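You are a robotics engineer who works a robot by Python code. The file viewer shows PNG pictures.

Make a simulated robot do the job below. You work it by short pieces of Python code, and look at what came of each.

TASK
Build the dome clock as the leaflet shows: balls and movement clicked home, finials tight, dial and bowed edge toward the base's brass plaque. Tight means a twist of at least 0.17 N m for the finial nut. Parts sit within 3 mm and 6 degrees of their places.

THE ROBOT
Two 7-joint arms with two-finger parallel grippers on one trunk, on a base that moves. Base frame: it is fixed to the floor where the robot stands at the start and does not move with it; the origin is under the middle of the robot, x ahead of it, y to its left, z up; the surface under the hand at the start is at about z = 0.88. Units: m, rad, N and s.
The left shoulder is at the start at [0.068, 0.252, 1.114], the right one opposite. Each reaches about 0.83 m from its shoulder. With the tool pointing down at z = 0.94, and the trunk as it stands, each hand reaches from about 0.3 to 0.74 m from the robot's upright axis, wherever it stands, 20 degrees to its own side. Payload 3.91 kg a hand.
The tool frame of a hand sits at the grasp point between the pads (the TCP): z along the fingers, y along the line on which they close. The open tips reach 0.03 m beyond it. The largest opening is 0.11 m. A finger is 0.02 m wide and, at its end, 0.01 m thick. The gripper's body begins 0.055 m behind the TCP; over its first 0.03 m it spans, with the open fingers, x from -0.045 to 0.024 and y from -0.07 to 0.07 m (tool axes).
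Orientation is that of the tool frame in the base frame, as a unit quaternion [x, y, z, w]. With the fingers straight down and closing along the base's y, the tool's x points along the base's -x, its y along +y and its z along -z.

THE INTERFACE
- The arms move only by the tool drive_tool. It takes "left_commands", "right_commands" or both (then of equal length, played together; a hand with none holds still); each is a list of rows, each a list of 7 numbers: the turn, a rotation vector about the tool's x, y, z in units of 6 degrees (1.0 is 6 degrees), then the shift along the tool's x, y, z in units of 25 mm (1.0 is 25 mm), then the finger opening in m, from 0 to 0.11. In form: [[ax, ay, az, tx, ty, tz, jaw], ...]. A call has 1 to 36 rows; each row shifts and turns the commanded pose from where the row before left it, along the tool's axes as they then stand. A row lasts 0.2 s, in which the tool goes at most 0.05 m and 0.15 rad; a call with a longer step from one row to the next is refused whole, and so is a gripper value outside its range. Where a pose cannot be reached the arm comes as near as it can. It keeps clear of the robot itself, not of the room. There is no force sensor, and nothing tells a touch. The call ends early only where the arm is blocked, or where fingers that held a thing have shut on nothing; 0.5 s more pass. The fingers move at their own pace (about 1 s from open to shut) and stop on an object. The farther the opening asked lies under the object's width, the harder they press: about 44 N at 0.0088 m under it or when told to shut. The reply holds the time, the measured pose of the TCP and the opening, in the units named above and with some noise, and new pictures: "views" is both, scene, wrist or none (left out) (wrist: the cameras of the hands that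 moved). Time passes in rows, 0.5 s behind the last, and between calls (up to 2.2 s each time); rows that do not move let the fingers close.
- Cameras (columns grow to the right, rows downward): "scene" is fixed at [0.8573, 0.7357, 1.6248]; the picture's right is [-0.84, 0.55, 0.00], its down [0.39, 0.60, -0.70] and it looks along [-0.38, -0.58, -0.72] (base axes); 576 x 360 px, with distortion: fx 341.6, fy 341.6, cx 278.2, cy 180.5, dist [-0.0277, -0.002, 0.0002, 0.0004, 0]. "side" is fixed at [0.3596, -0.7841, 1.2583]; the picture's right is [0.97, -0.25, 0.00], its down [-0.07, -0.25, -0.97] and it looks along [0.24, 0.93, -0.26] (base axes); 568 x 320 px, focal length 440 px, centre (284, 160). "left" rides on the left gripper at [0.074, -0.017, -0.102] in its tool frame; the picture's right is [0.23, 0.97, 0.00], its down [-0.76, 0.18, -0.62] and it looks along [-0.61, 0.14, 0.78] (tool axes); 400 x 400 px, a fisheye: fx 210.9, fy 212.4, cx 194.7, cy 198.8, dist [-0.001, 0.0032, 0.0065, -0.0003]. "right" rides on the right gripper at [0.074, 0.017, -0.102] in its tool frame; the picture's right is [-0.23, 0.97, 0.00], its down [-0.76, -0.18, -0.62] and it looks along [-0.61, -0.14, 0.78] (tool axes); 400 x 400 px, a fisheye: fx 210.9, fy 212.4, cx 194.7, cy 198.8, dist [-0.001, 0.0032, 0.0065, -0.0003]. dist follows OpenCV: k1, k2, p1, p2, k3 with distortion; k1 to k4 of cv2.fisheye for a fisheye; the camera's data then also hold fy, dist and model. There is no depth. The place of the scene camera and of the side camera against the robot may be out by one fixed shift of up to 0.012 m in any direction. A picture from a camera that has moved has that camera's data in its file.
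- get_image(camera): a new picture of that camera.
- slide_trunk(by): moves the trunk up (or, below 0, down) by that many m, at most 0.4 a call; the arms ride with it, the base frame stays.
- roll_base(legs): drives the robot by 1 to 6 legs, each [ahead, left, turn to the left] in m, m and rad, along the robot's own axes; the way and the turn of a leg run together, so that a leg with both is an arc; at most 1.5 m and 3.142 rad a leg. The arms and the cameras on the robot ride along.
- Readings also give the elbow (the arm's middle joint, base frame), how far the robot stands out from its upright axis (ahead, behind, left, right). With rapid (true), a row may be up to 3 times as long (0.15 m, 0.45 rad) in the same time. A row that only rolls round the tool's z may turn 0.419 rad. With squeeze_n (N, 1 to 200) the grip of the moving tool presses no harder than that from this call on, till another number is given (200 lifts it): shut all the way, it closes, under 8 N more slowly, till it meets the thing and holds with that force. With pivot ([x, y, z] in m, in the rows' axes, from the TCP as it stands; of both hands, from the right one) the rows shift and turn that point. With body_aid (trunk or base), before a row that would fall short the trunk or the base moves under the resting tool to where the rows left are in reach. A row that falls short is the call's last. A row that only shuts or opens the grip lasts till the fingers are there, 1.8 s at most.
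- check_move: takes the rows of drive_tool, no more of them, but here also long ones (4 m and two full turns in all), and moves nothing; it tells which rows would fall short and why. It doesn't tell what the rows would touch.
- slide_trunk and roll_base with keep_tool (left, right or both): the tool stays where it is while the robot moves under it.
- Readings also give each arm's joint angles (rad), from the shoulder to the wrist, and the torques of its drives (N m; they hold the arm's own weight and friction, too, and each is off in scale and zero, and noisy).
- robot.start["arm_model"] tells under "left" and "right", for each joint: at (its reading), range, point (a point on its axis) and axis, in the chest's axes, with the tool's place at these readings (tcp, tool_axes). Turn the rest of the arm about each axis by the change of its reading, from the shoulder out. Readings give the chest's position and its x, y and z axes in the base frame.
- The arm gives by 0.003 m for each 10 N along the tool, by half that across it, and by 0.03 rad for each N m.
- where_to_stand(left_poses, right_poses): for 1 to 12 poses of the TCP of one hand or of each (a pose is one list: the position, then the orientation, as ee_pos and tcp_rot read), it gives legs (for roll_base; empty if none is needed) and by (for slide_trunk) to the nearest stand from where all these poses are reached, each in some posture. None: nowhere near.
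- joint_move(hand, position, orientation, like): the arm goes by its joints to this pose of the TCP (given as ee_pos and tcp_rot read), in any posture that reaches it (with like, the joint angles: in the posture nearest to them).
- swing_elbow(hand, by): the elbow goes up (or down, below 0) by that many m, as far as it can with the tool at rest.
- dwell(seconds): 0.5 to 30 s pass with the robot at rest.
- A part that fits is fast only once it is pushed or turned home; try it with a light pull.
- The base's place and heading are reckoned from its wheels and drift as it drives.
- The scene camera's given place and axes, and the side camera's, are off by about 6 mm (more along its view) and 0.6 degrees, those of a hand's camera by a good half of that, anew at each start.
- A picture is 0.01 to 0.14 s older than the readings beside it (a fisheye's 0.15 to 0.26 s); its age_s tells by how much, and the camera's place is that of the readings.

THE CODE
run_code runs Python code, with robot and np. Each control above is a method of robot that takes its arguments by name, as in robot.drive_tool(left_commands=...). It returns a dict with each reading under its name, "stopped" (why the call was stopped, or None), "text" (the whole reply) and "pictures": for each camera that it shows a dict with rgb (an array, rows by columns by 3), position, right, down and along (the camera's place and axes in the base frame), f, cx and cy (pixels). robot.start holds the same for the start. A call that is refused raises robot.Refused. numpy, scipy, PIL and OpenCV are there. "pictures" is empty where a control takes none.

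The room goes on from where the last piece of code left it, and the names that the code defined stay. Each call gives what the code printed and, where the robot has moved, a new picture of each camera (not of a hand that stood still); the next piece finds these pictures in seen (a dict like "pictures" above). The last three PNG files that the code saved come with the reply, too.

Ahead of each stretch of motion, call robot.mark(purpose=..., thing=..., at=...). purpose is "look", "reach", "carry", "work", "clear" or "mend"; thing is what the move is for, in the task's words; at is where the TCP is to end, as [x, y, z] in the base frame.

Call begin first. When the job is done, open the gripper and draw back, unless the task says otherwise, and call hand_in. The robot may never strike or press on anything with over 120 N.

Request:
begin()

```text
The code runs in /workdir/runs/start0.
t: 0.0
left_ee_pos: [0.3101, 0.3003, 1.1777]
left_tcp_rot: [-0.001, 1.0, -0.001, -0.001]
left_gripper_width: 0.1102
left_joint angles: [0.517, 2.197, 0.613, 2.166, 2.428, -1.637, 0.827]
left_joint torques: [4.73, 6.28, 6.22, -5.14, 0.14, 0.03, -0.05]
left_elbow: [0.0908, 0.5102, 1.3281]
right_ee_pos: [0.4317, 0.0048, 1.1337]
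right_tcp_rot: [0.0, 1.0, 0.0, 0.0]
right_gripper_width: 0.1099
right_joint angles: [2.384, 0.182, -1.309, 1.587, 1.899, -1.871, 1.497]
right_joint torques: [16.33, 1.49, 9.4, -1.66, -0.05, -0.12, -0.1]
right_elbow: [0.3828, -0.284, 1.2251]
trunk travel left (down, up): [-0.379, 0.136]
robot x, y, heading: [0.0011, -0.0011, 0.001]
stands out: [0.482, 0.298, 0.591, 0.348]
chest position: [0.0501, 0.0003, 1.1241]
chest axes: [[0.8774, 0.0, -0.4798], [0.0, 1.0, 0.0], [0.4798, 0.0, 0.8774]]
at 0 s; pictures: scene, right, left, side
```

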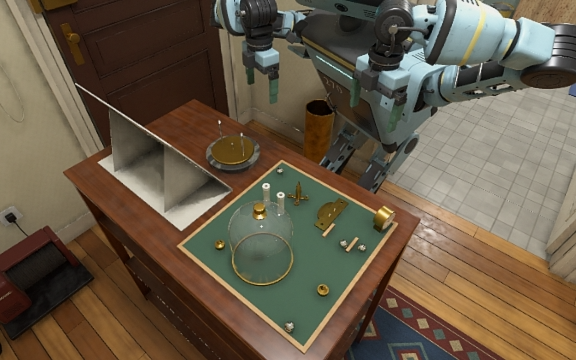

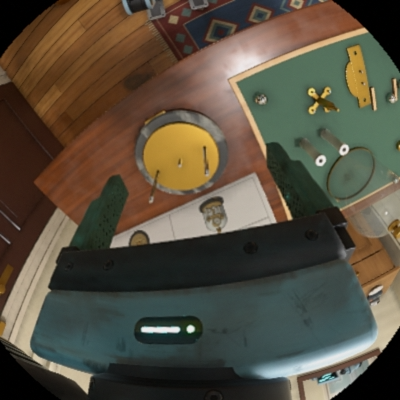

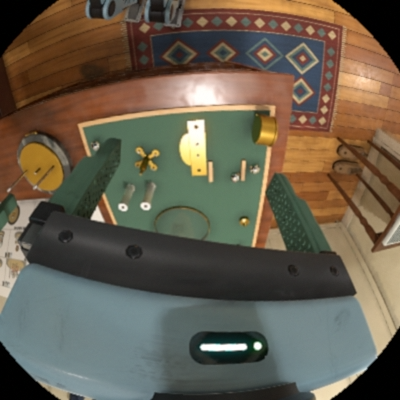

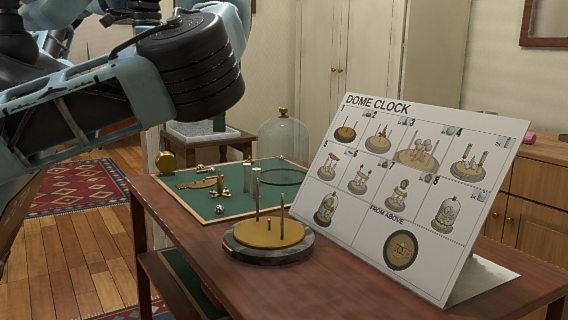

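```python
import cv2, os
from PIL import Image
print(robot.start.keys())
P=robot.start['pictures']
for k,v in P.items():
    print(k,{a:(b if a!='rgb' else b.shape) for a,b in v.items()})
print(robot.start['arm_model'])
def up(img,box,s,name):
    x0,y0,x1,y1=box
    c=img[y0:y1,x0:x1]
    c=cv2.resize(c,None,fx=s,fy=s,interpolation=cv2.INTER_CUBIC)
    Image.fromarray(c).save(name)
up(P['side']['rgb'],(285,85,535,310),5,'a.png')
up(P['scene']['rgb'],(170,110,410,350),5,'b.png')
up(P['right']['rgb'],(100,20,400,260),4,'c.png')
```

```text
dict_keys(['stopped', 'text', 't', 'left_ee_pos', 'left_tcp_rot', 'left_gripper_width', 'left_joint angles', 'left_joint torques', 'left_elbow', 'right_ee_pos', 'right_tcp_rot', 'right_gripper_width', 'right_joint angles', 'right_joint torques', 'right_elbow', 'trunk travel left (down, up)', 'robot x, y, heading', 'stands out', 'chest position', 'chest axes', 'pictures', 'arm_model'])
scene {'position': array([0.8573, 0.7357, 1.6248]), 'right': array([-0.8373,  0.5467,  0.    ]), 'down': array([ 0.3915,  0.5996, -0.698 ]), 'along': array([-0.3816, -0.5845, -0.7161]), 'f': 341.6, 'cx': 278.2, 'cy': 180.5, 'fy': 341.6, 'dist': array([-0.0277, -0.002 ,  0.0002,  0.0004,  0.    ]), 'model': 'radial', 'age_s': 0.124, 'rgb': (360, 576, 3)}
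right {'position': array([0.3577, 0.0198, 1.2364]), 'right': array([ 2.277e-01,  9.737e-01, -1.000e-04]), 'down': array([ 0.7614, -0.178 ,  0.6234]), 'along': array([ 0.607 , -0.1421, -0.7819]), 'f': 210.9, 'cx': 194.7, 'cy': 198.8, 'fy': 212.4, 'dist': array([-0.001 ,  0.0032,  0.0065, -0.0003]), 'model': 'fisheye', 'age_s': 0.219, 'rgb': (400, 400, 3)}
left {'position': array([0.2366, 0.2833, 1.2805]), 'right': array([-0.2296,  0.9733, -0.0023]), 'down': array([0.7612, 0.181 , 0.6229]), 'along': array([ 0.6067,  0.1412, -0.7823]), 'f': 210.9, 'cx': 194.7, 'cy': 198.8, 'fy': 212.4, 'dist': array([-0.001 ,  0.0032,  0.0065, -0.0003]), 'model': 'fisheye', 'age_s': 0.217, 'rgb': (400, 400, 3)}
side {'position': array([ 0.3596, -0.7841,  1.2583]), 'right': array([ 0.9682, -0.2502,  0.    ]), 'down': array([-0.0653, -0.2528, -0.9653]), 'along': array([ 0.2415,  0.9346, -0.2611]), 'f': 439.6, 'cx': 284.0, 'cy': 160.0, 'age_s': 0.122, 'rgb': (320, 568, 3)}
{'left': {'at': [0.51609, 2.19737, 0.61331, 2.16578, 2.42845, -1.63712, 0.82729], 'range': [[-1.15192, 2.96706], [-0.40143, 2.56563], [-2.56563, 2.56563], [0.03491, 2.51327], [-2.86234, 2.86234], [-2.00713, 2.00713], [-3.00197, 3.00197]], 'point': [[0.02, 0.182, 0.0], [0.02, 0.252, 0.0], [-0.0089, 0.3329, 0.0509], [-0.0618, 0.5115, 0.194], [-0.0058, 0.4538, 0.258], [0.1113, 0.3006, 0.3383], [0.1377, 0.3005, 0.2901]], 'axis': [[0.0, -1.0, 0.0], [0.8698, 0.0, 0.4934], [0.2893, -0.8101, -0.51], [0.8275, 0.4794, -0.2921], [-0.5606, 0.7335, -0.3842], [-0.6456, -0.6777, -0.352], [-0.4804, 0.002, 0.8771]], 'slides': [False, False, False, False, False, False, False], 'tcp': [0.2025, 0.3002, 0.1717], 'tool_axes': [[-0.8771, -0.0012, -0.4804], [-0.0001, 1.0, -0.0024], [0.4804, -0.002, -0.8771]]}, 'right': {'at': [2.38447, 0.18064, -1.30847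, 1.58633, 1.89892, -1.87064, 1.49679], 'range': [[-1.15192, 2.96706], [-0.40143, 2.56563], [-2.56563, 2.56563], [0.03491, 2.51327], [-2.86234, 2.86234], [-2.00713, 2.00713], [-3.00197, 3.00197]], 'point': [[0.02, -0.182, 0.0], [0.02, -0.252, 0.0], [0.0875, -0.2699, 0.0714], [0.2428, -0.2833, 0.2471], [0.2552, -0.1946, 0.2975], [0.2385, 0.0044, 0.3587], [0.2649, 0.0044, 0.3105]], 'axis': [[0.0, -1.0, 0.0], [0.7269, 0.0, -0.6868], [0.6756, -0.1797, 0.715], [-0.734, -0.255, 0.6294], [-0.0797, 0.9527, 0.2931], [0.875, -0.074, 0.4784], [0.4797, 0.0, -0.8774]], 'slides': [False, False, False, False, False, False, False], 'tcp': [0.3297, 0.0044, 0.192], 'tool_axes': [[-0.8774, 0.0, -0.4797], [0.0, 1.0, 0.0], [0.4797, 0.0, -0.8774]]}}
at 0 s; pictures: a.png, b.png, c.png
```

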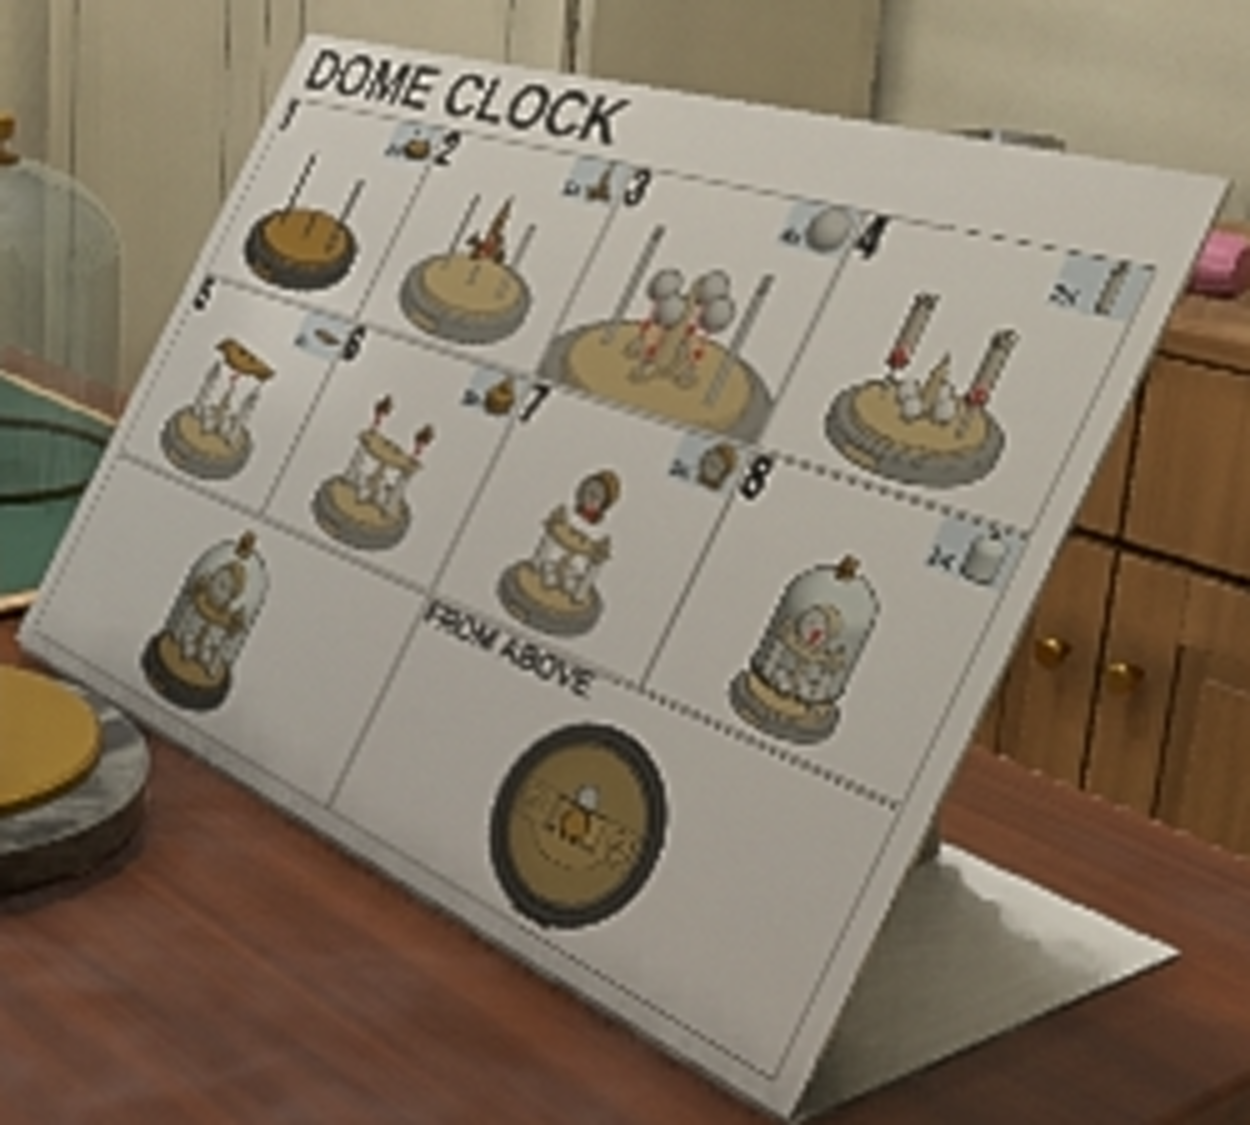

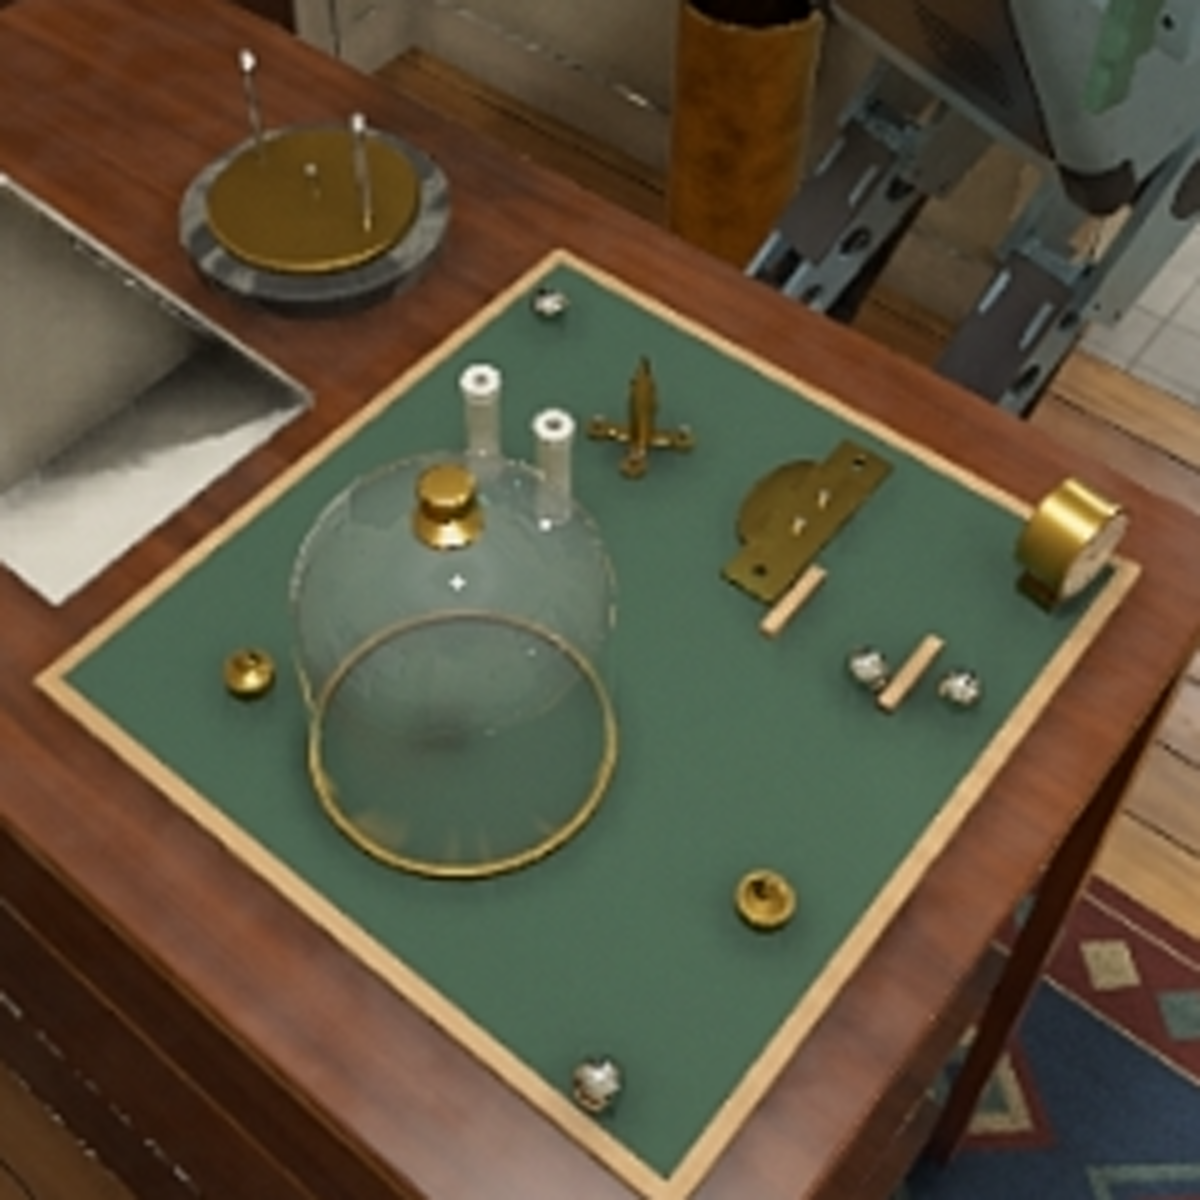

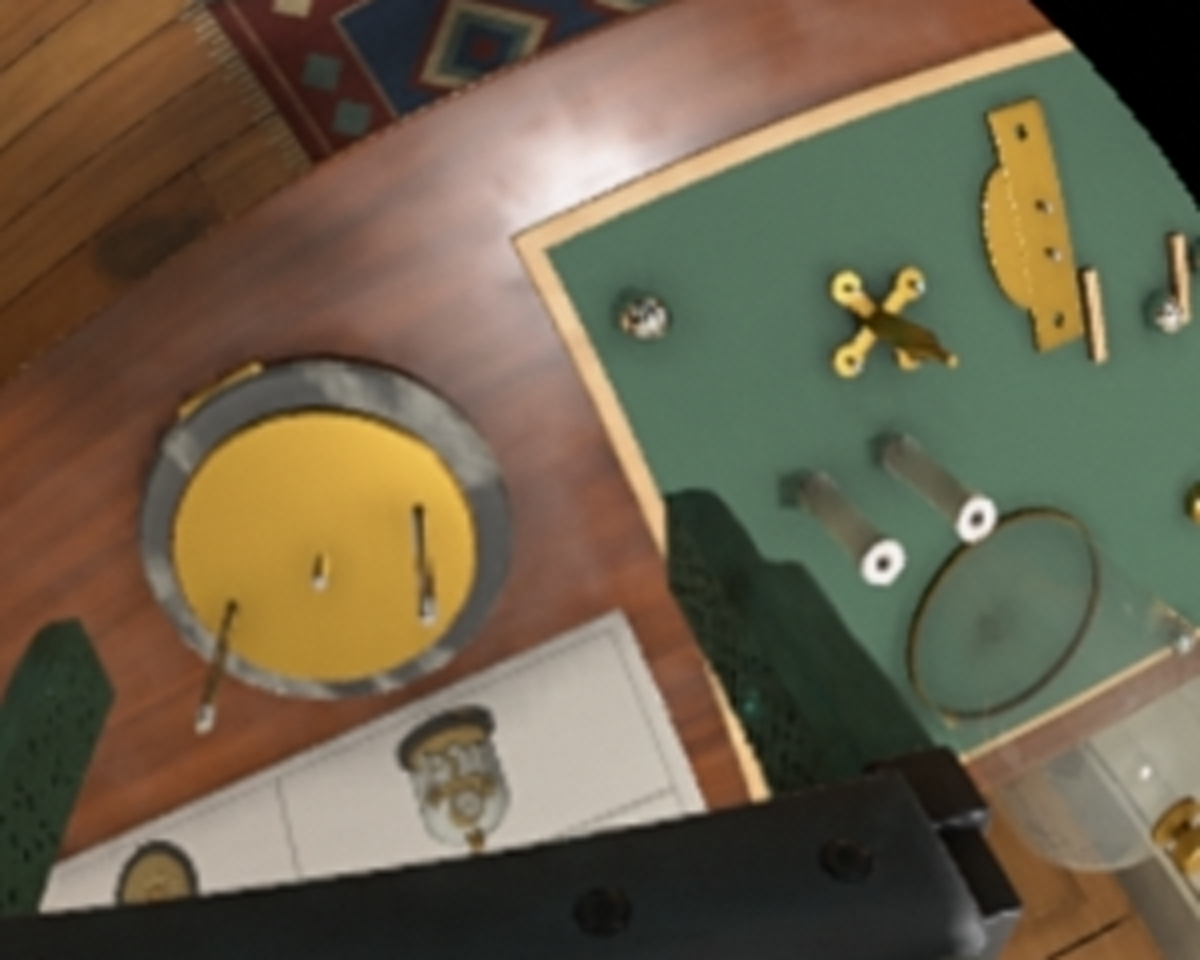

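```python
import time
def avg(cam,n=8):
    ims=[]
    for i in range(n):
        r=robot.get_image(camera=cam)
        p=r['pictures'][cam]
        ims.append(p['rgb'].astype(np.float32))
    p=dict(p); p['rgb']=np.clip(np.mean(ims,0),0,255).astype(np.uint8); p['f32']=np.mean(ims,0); p['sd']=np.std(ims,0).mean()
    return p,r
t0=time.time()
A={}
for c in ['side','scene','left','right']:
    A[c],r=avg(c,6)
    print(c,A[c]['sd'],A[c]['position'],r.get('t'),time.time()-t0)
print(r['text'])
def up(img,box,s,name):
    x0,y0,x1,y1=box
    c=img[y0:y1,x0:x1]
    c=cv2.resize(c,None,fx=s,fy=s,interpolation=cv2.INTER_LANCZOS4)
    Image.fromarray(c).save(name)
# rectify leaflet
src=np.float32([[285+308/5,85+35/5],[285+1230/5,85+178/5],[285+793/5,85+1120/5],[285+17/5,85+637/5]])
dst=np.float32([[0,0],[1500,0],[1500,1060],[0,1060]])
H=cv2.getPerspectiveTransform(src,dst)
Image.fromarray(cv2.warpPerspective(A['side']['rgb'],H,(1500,1060),flags=cv2.INTER_LANCZOS4)).save('a.png')
up(A['side']['rgb'],(140,95,330,275),7,'b.png')
up(A['left']['rgb'],(70,90,300,260),6,'c.png')
```

```text
side 0.66185504 [ 0.3596 -0.7841  1.2583] None 2.472536325454712
scene 0.6632987 [0.8573 0.7357 1.6248] None 4.854604482650757
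left 3.6155703 [0.2366 0.2833 1.2805] None 7.526960372924805
right 3.8405242 [0.3577 0.0198 1.2364] None 10.089595556259155
taken
at 0 s; pictures: a.png, b.png, c.png
```

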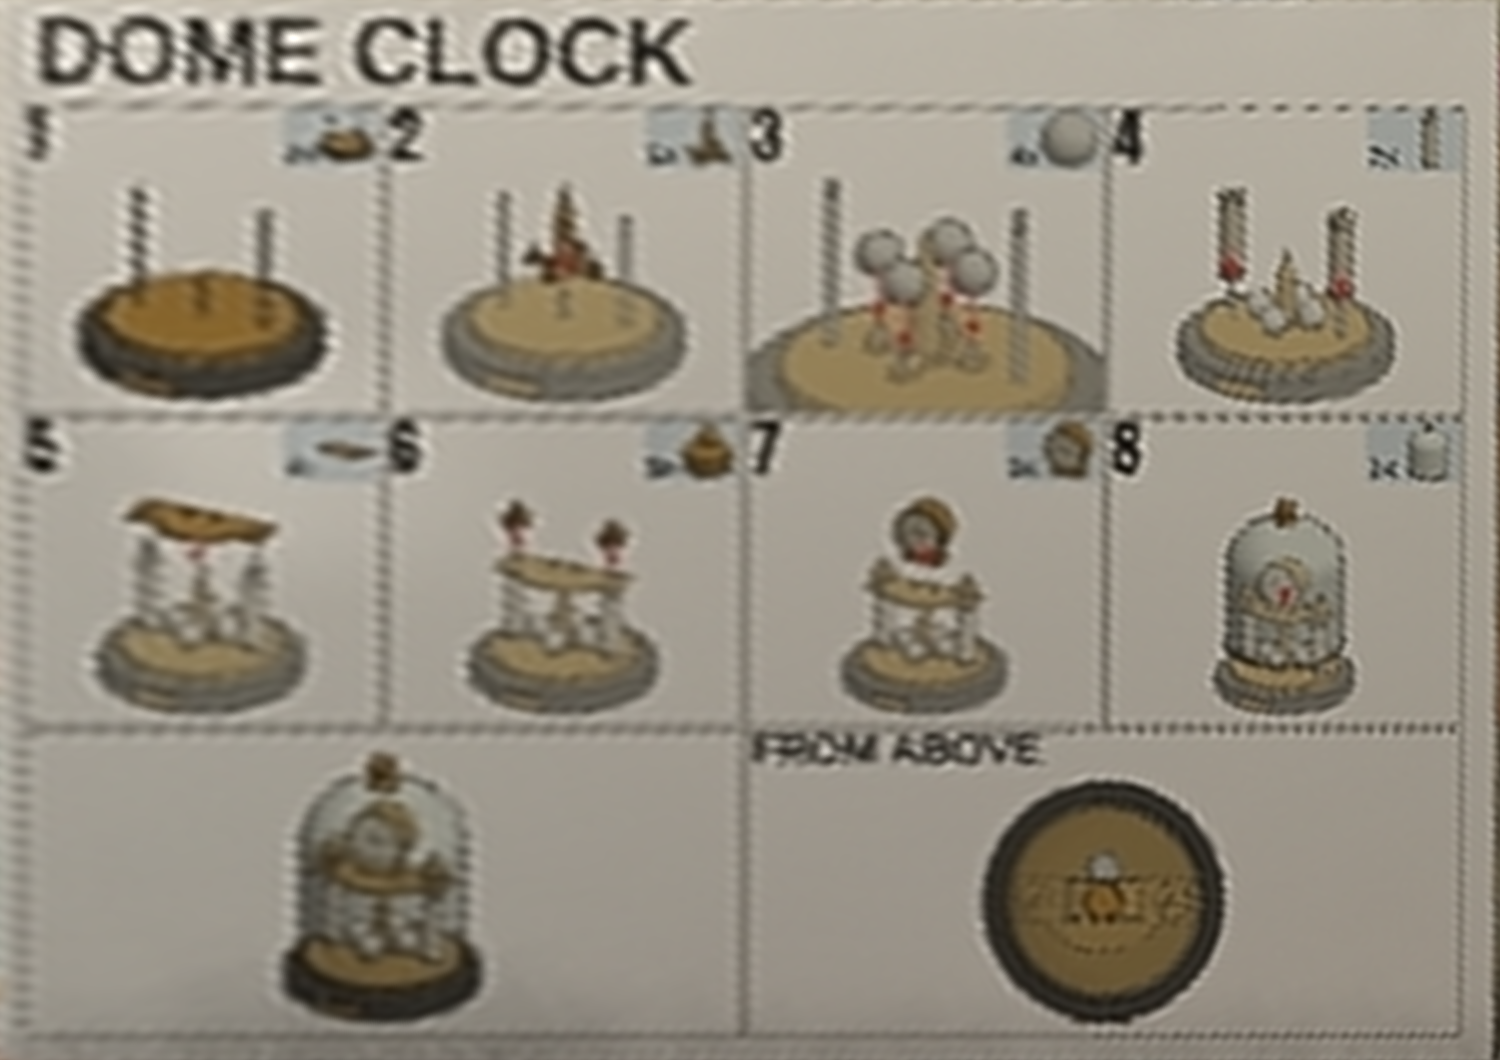

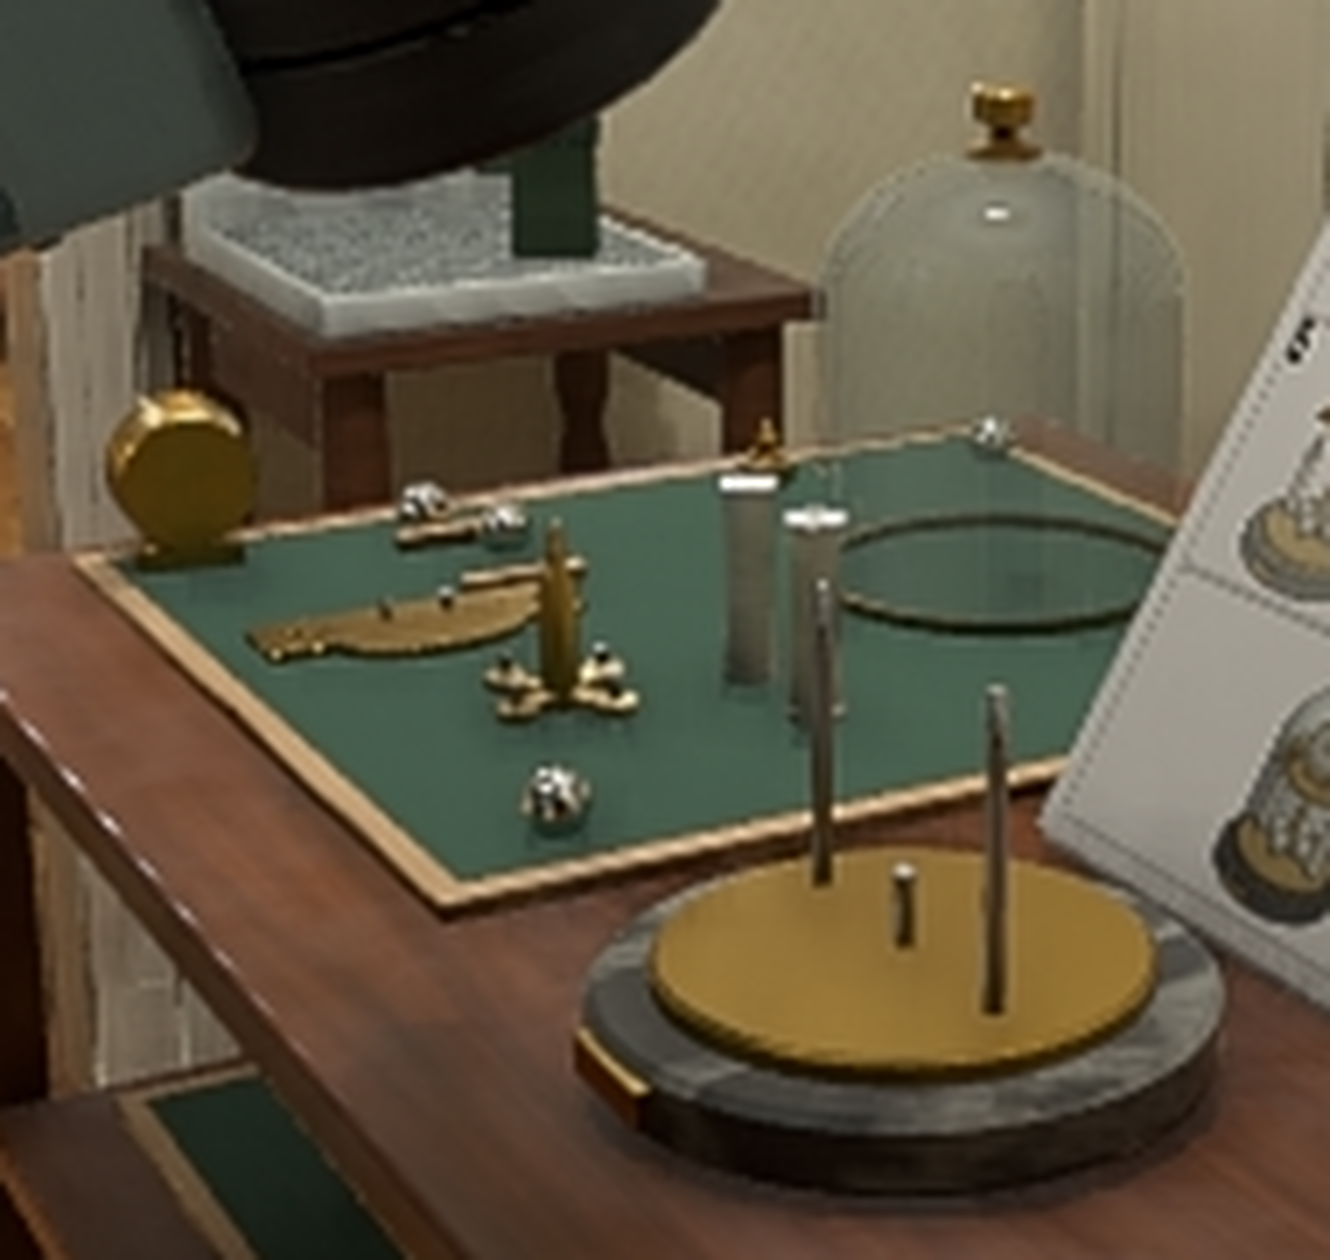

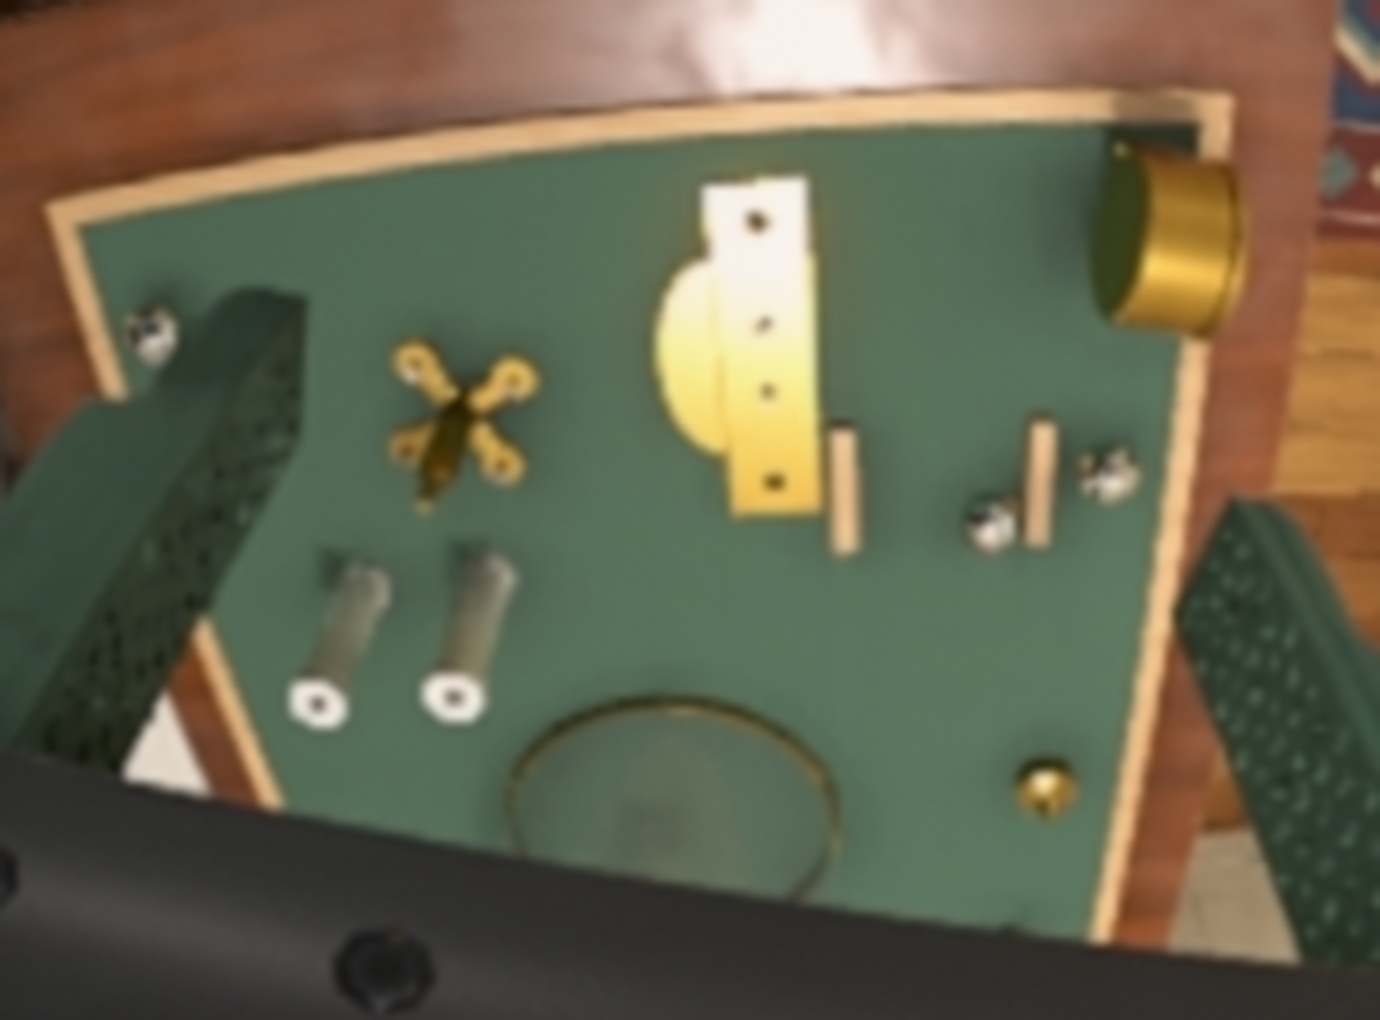

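```python
lib = r'''
import numpy as np, cv2
from PIL import Image
from scipy.spatial.transform import Rotation as Rot
from scipy.optimize import least_squares
def camR(c):
    M=np.array([c['right'],c['down'],c['along']]).T
    U,_,Vt=np.linalg.svd(M); return U@Vt
def proj_c(c,Q):
    Q=np.atleast_2d(Q); m=c.get('model'); fx=c['f']; fy=c.get('fy',fx)
    if m=='fisheye':
        r=np.hypot(Q[:,0],Q[:,1]); th=np.arctan2(r,Q[:,2]); k=c['dist']
        td=th*(1+k[0]*th**2+k[1]*th**4+k[2]*th**6+k[3]*th**8)
        s=td/np.maximum(r,1e-12); x=Q[:,0]*s; y=Q[:,1]*s
    else:
        x=Q[:,0]/Q[:,2]; y=Q[:,1]/Q[:,2]
        if m=='radial':
            k1,k2,p1,p2,k3=c['dist']; r2=x*x+y*y; g=1+k1*r2+k2*r2**2+k3*r2**3
            x,y=x*g+2*p1*x*y+p2*(r2+2*x*x), y*g+p1*(r2+2*y*y)+2*p2*x*y
    return np.stack([fx*x+c['cx'],fy*y+c['cy']],1)
def proj(c,X):
    X=np.atleast_2d(np.asarray(X,float))
    return proj_c(c,(X-c['position'])@camR(c))
def ray_c(c,uv):
    uv=np.atleast_2d(np.asarray(uv,float)); m=c.get('model'); fx=c['f']; fy=c.get('fy',fx)
    x=(uv[:,0]-c['cx'])/fx; y=(uv[:,1]-c['cy'])/fy
    if m=='fisheye':
        td=np.hypot(x,y); th=td.copy(); k=c['dist']
        for i in range(20): th=td/(1+k[0]*th**2+k[1]*th**4+k[2]*th**6+k[3]*th**8)
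        s=np.sin(th)/np.maximum(td,1e-12); d=np.stack([x*s,y*s,np.cos(th)],1)
    else:
        if m=='radial':
            k1,k2,p1,p2,k3=c['dist']; x0,y0=x.copy(),y.copy()
            for i in range(20):
                r2=x*x+y*y; g=1+k1*r2+k2*r2**2+k3*r2**3
                x,y=(x0-2*p1*x*y-p2*(r2+2*x*x))/g,(y0-p1*(r2+2*y*y)-2*p2*x*y)/g
        d=np.stack([x,y,np.ones_like(x)],1); d/=np.linalg.norm(d,axis=1)[:,None]
    return d
def ray(c,uv): return ray_c(c,uv)@camR(c).T
def onz(c,uv,z):
    d=ray(c,uv); t=(z-c['position'][2])/d[:,2]; o=c['position']+d*t[:,None]
    return o[0] if np.ndim(uv)==1 else o
def tri(obs):
    M=np.zeros((3,3)); b=np.zeros(3)
    for c,uv in obs:
        d=ray(c,uv)[0]; N=np.eye(3)-np.outer(d,d); M+=N; b+=N@c['position']
    X=np.linalg.solve(M,b)
    f=lambda X: np.concatenate([proj(c,X)[0]-uv for c,uv in obs])
    s=least_squares(f,X); return s.x, s.fun
def zoom(c,box,s,name=None,pts=None,lines=None,tick=10,gamma=1.0):
    img=c['rgb'] if isinstance(c,dict) else c
    x0,y0,x1,y1=[int(v) for v in box]
    M=np.array([[s,0,-x0*s],[0,s,-y0*s]],float)
    o=cv2.warpAffine(img,M,(int((x1-x0)*s),int((y1-y0)*s)),flags=cv2.INTER_CUBIC)
    if gamma!=1: o=(255*(o/255.)**gamma).astype(np.uint8)
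    o=np.ascontiguousarray(o)
    if tick:
        for x in range((x0//tick+1)*tick,x1,tick):
            cv2.line(o,(int((x-x0)*s),0),(int((x-x0)*s),8),(0,255,255),1); cv2.putText(o,str(x),(int((x-x0)*s)-12,20),0,0.4,(0,255,255),1)
        for y in range((y0//tick+1)*tick,y1,tick):
            cv2.line(o,(0,int((y-y0)*s)),(8,int((y-y0)*s)),(0,255,255),1); cv2.putText(o,str(y),(10,int((y-y0)*s)+4),0,0.4,(0,255,255),1)
    cols=[(255,0,0),(0,255,255),(255,0,255),(0,0,255),(0,255,0)]
    if lines is not None:
        for L in lines:
            col=cols[0]
            if isinstance(L,tuple): L,ci=L; col=cols[ci]
            q=np.round((np.array(L)-[x0,y0])*s*16).astype(np.int32)
            cv2.polylines(o,[q],False,col,1,cv2.LINE_AA,4)
    if pts is not None:
        for p in pts:
            q=np.round((np.array(p)-[x0,y0])*s).astype(int)
            cv2.drawMarker(o,(int(q[0]),int(q[1])),(255,0,0),cv2.MARKER_CROSS,9,1)
    if name: Image.fromarray(o).save(name)
    return o
def ortho(c,cen,half,px=800,name=None,gamma=1.0,grid=0.01,pts=None,lines=None):
    # plane z=cen[2]; picture right = +y, picture down = +x
    g=(np.arange(px)-px/2)*(2*half/px)
    Y,X=np.meshgrid(g+cen[1],g+cen[0])
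    uv=proj(c,np.stack([X.ravel(),Y.ravel(),np.full(X.size,cen[2])],1)).astype(np.float32).reshape(px,px,2)
    o=cv2.remap(c['rgb'],uv[...,0],uv[...,1],cv2.INTER_CUBIC)
    if gamma!=1: o=(255*(o/255.)**gamma).astype(np.uint8)
    k=px/(2*half)
    if grid:
        for v in np.arange(np.ceil((cen[1]-half)/grid)*grid,cen[1]+half,grid):
            u=int(round((v-cen[1])*k+px/2)); cv2.line(o,(u,0),(u,8),(0,255,255),1); cv2.putText(o,'%d'%round(v*1000),(u-12,20),0,0.4,(0,255,255),1)
        for v in np.arange(np.ceil((cen[0]-half)/grid)*grid,cen[0]+half,grid):
            u=int(round((v-cen[0])*k+px/2)); cv2.line(o,(0,u),(8,u),(0,255,255),1); cv2.putText(o,'%d'%round(v*1000),(10,u+4),0,0.4,(0,255,255),1)
    if pts is not None:
        for p in pts:
            cv2.drawMarker(o,(int(round((p[1]-cen[1])*k+px/2)),int(round((p[0]-cen[0])*k+px/2))),(255,0,0),cv2.MARKER_CROSS,9,1)
    if lines is not None:
        for L in lines:
            L=np.array(L); q=np.stack([(L[:,1]-cen[1])*k+px/2,(L[:,0]-cen[0])*k+px/2],1)
            cv2.polylines(o,[np.round(q*16).astype(np.int32)],False,(255,0,0),1,cv2.LINE_AA,4)
    if name: Image.fromarray(o).save(name)
    return o
def circ(cen,r,n=72):
    a=np.linspace(0,2*np.pi,n+1); return np.array(cen)+r*np.stack([np.cos(a),np.sin(a),0*a],1)
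def tile(ims,name,ncol=None):
    ncol=ncol or len(ims); h=max(i.shape[0] for i in ims); w=max(i.shape[1] for i in ims)
    nr=(len(ims)+ncol-1)//ncol; o=np.zeros((nr*h,ncol*w,3),np.uint8)
    for k,i in enumerate(ims): o[(k//ncol)*h:(k//ncol)*h+i.shape[0],(k%ncol)*w:(k%ncol)*w+i.shape[1]]=i
    Image.fromarray(o).save(name)
'''
open('lib.py','w').write(lib); exec(lib)
np.set_printoptions(precision=4,suppress=True,linewidth=160)
zoom(A['scene'],(195,110,325,230),11,'a.png')
zoom(A['right'],(125,65,285,215),9,'b.png')
zoom(A['side'],(195,150,325,275),11,'c.png')
```

```text
at 0 s; pictures: a.png, b.png, c.png
```

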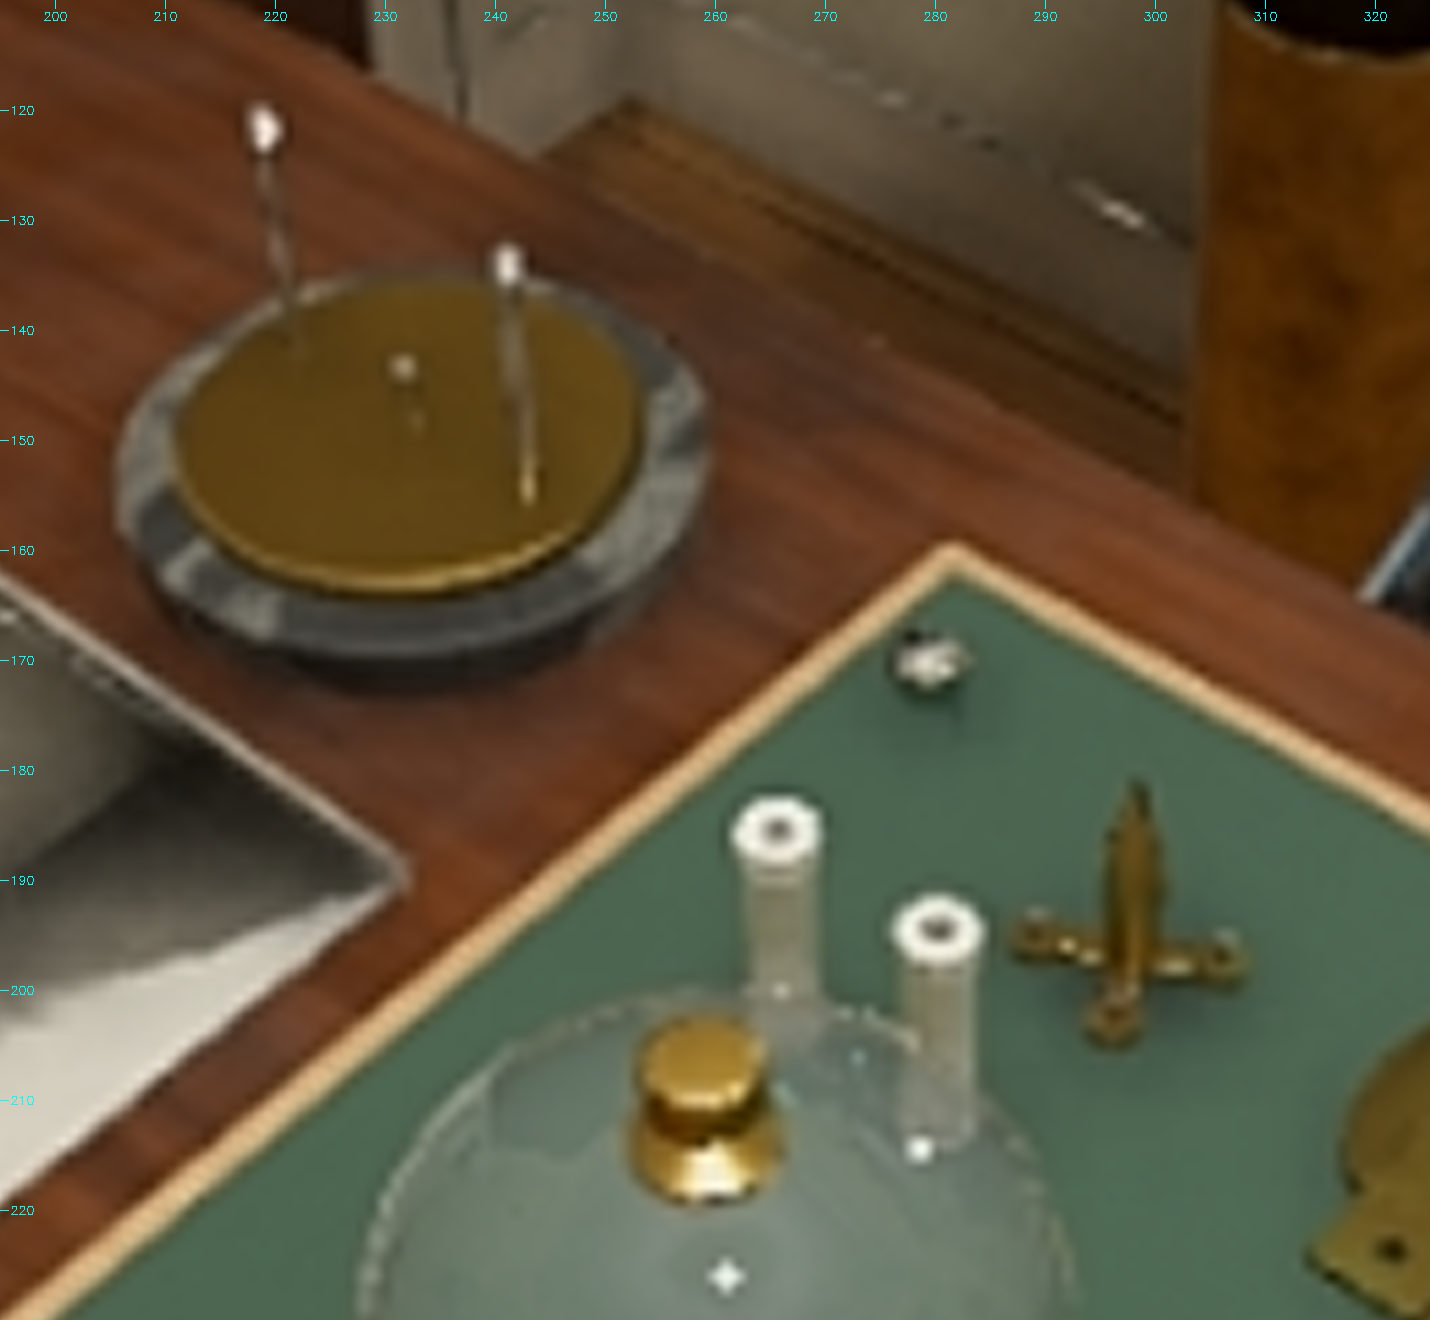

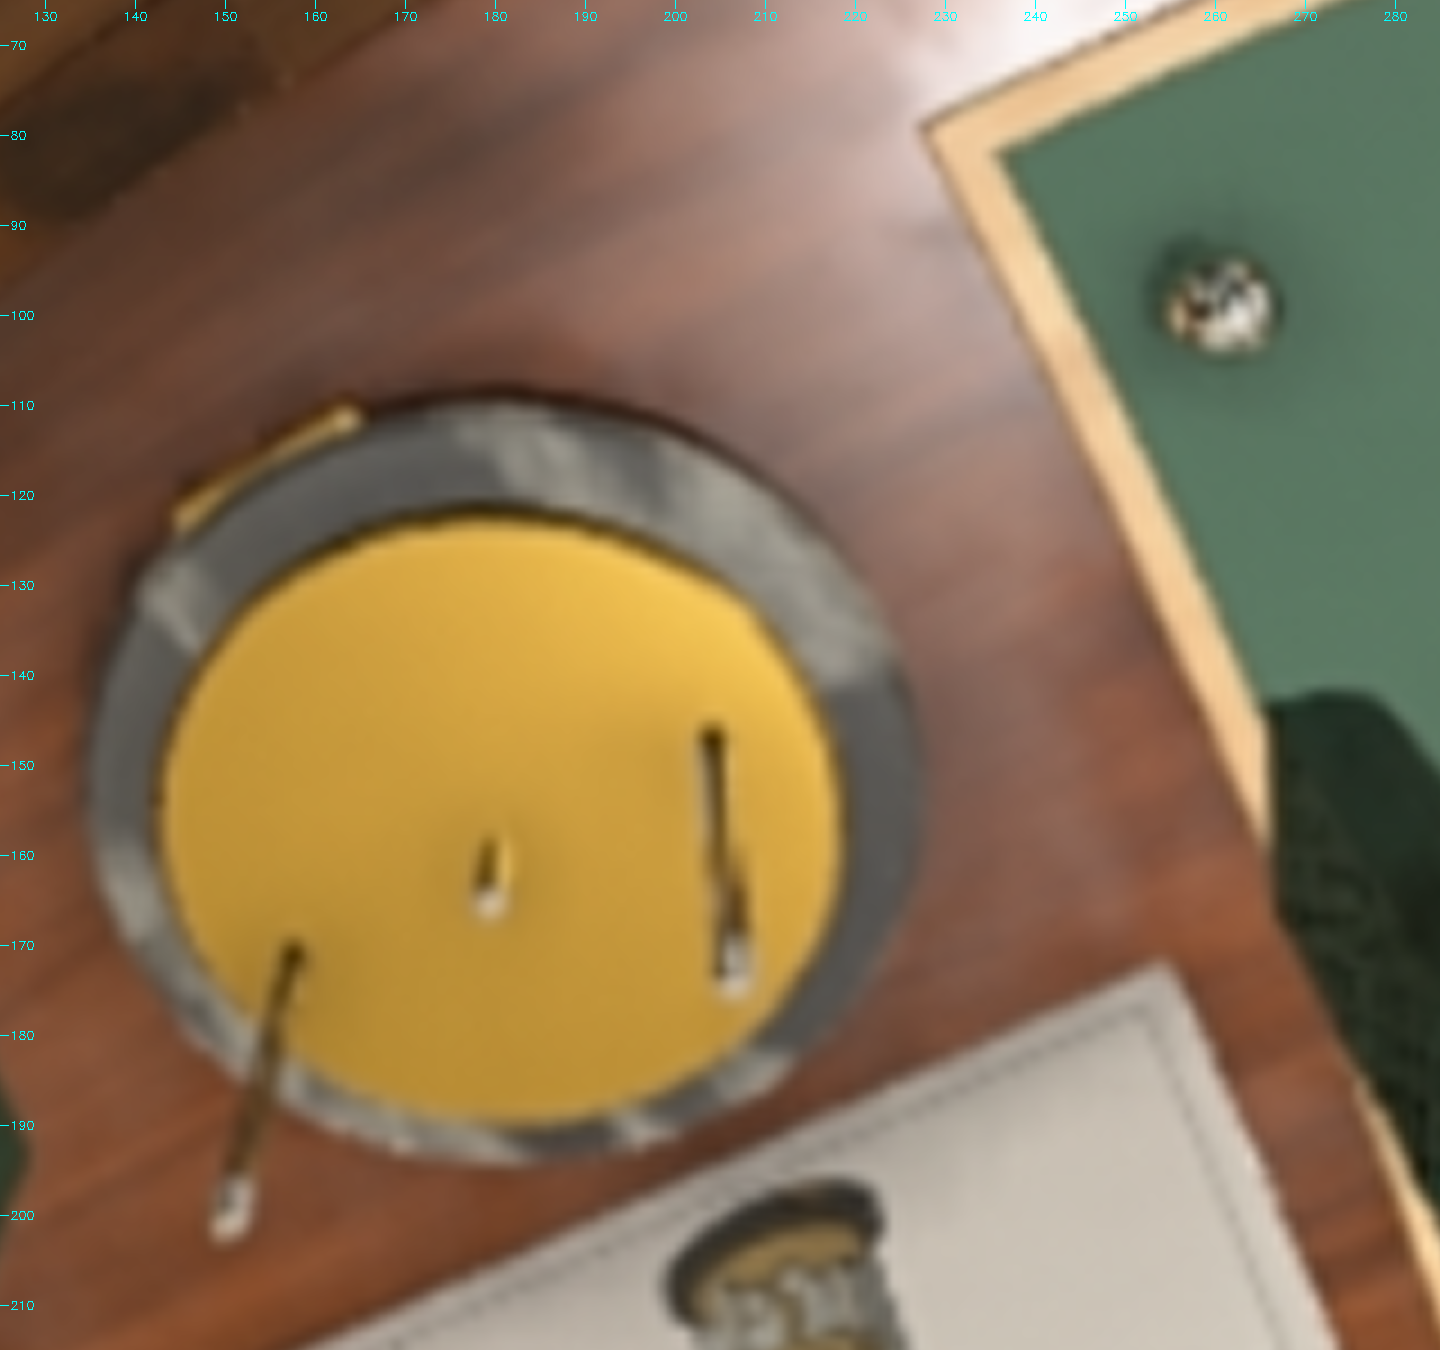

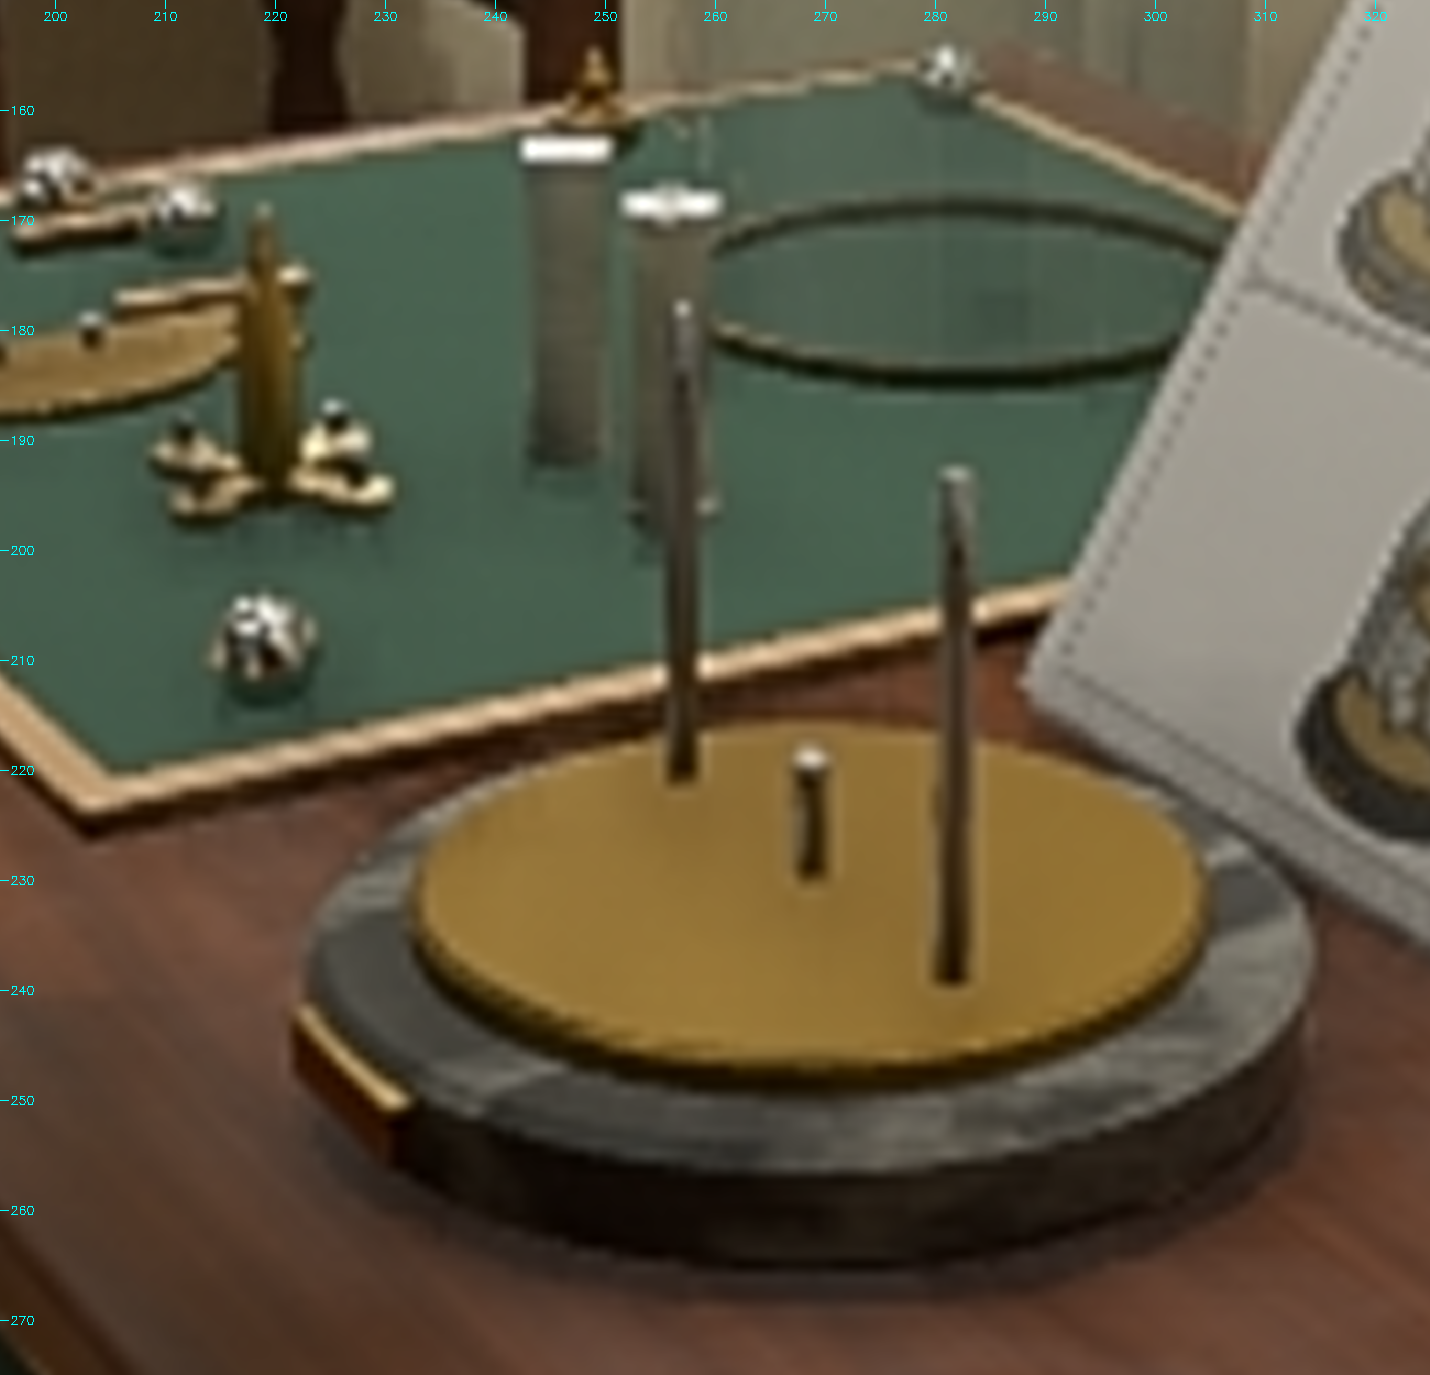

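```python
zoom(A['scene'],(280,180,410,310),11,'a.png')
zoom(A['right'],(270,20,400,205),8,'b.png')
zoom(A['side'],(145,100,305,205),9,'c.png')
```

```text
at 0 s; pictures: a.png, b.png, c.png
```

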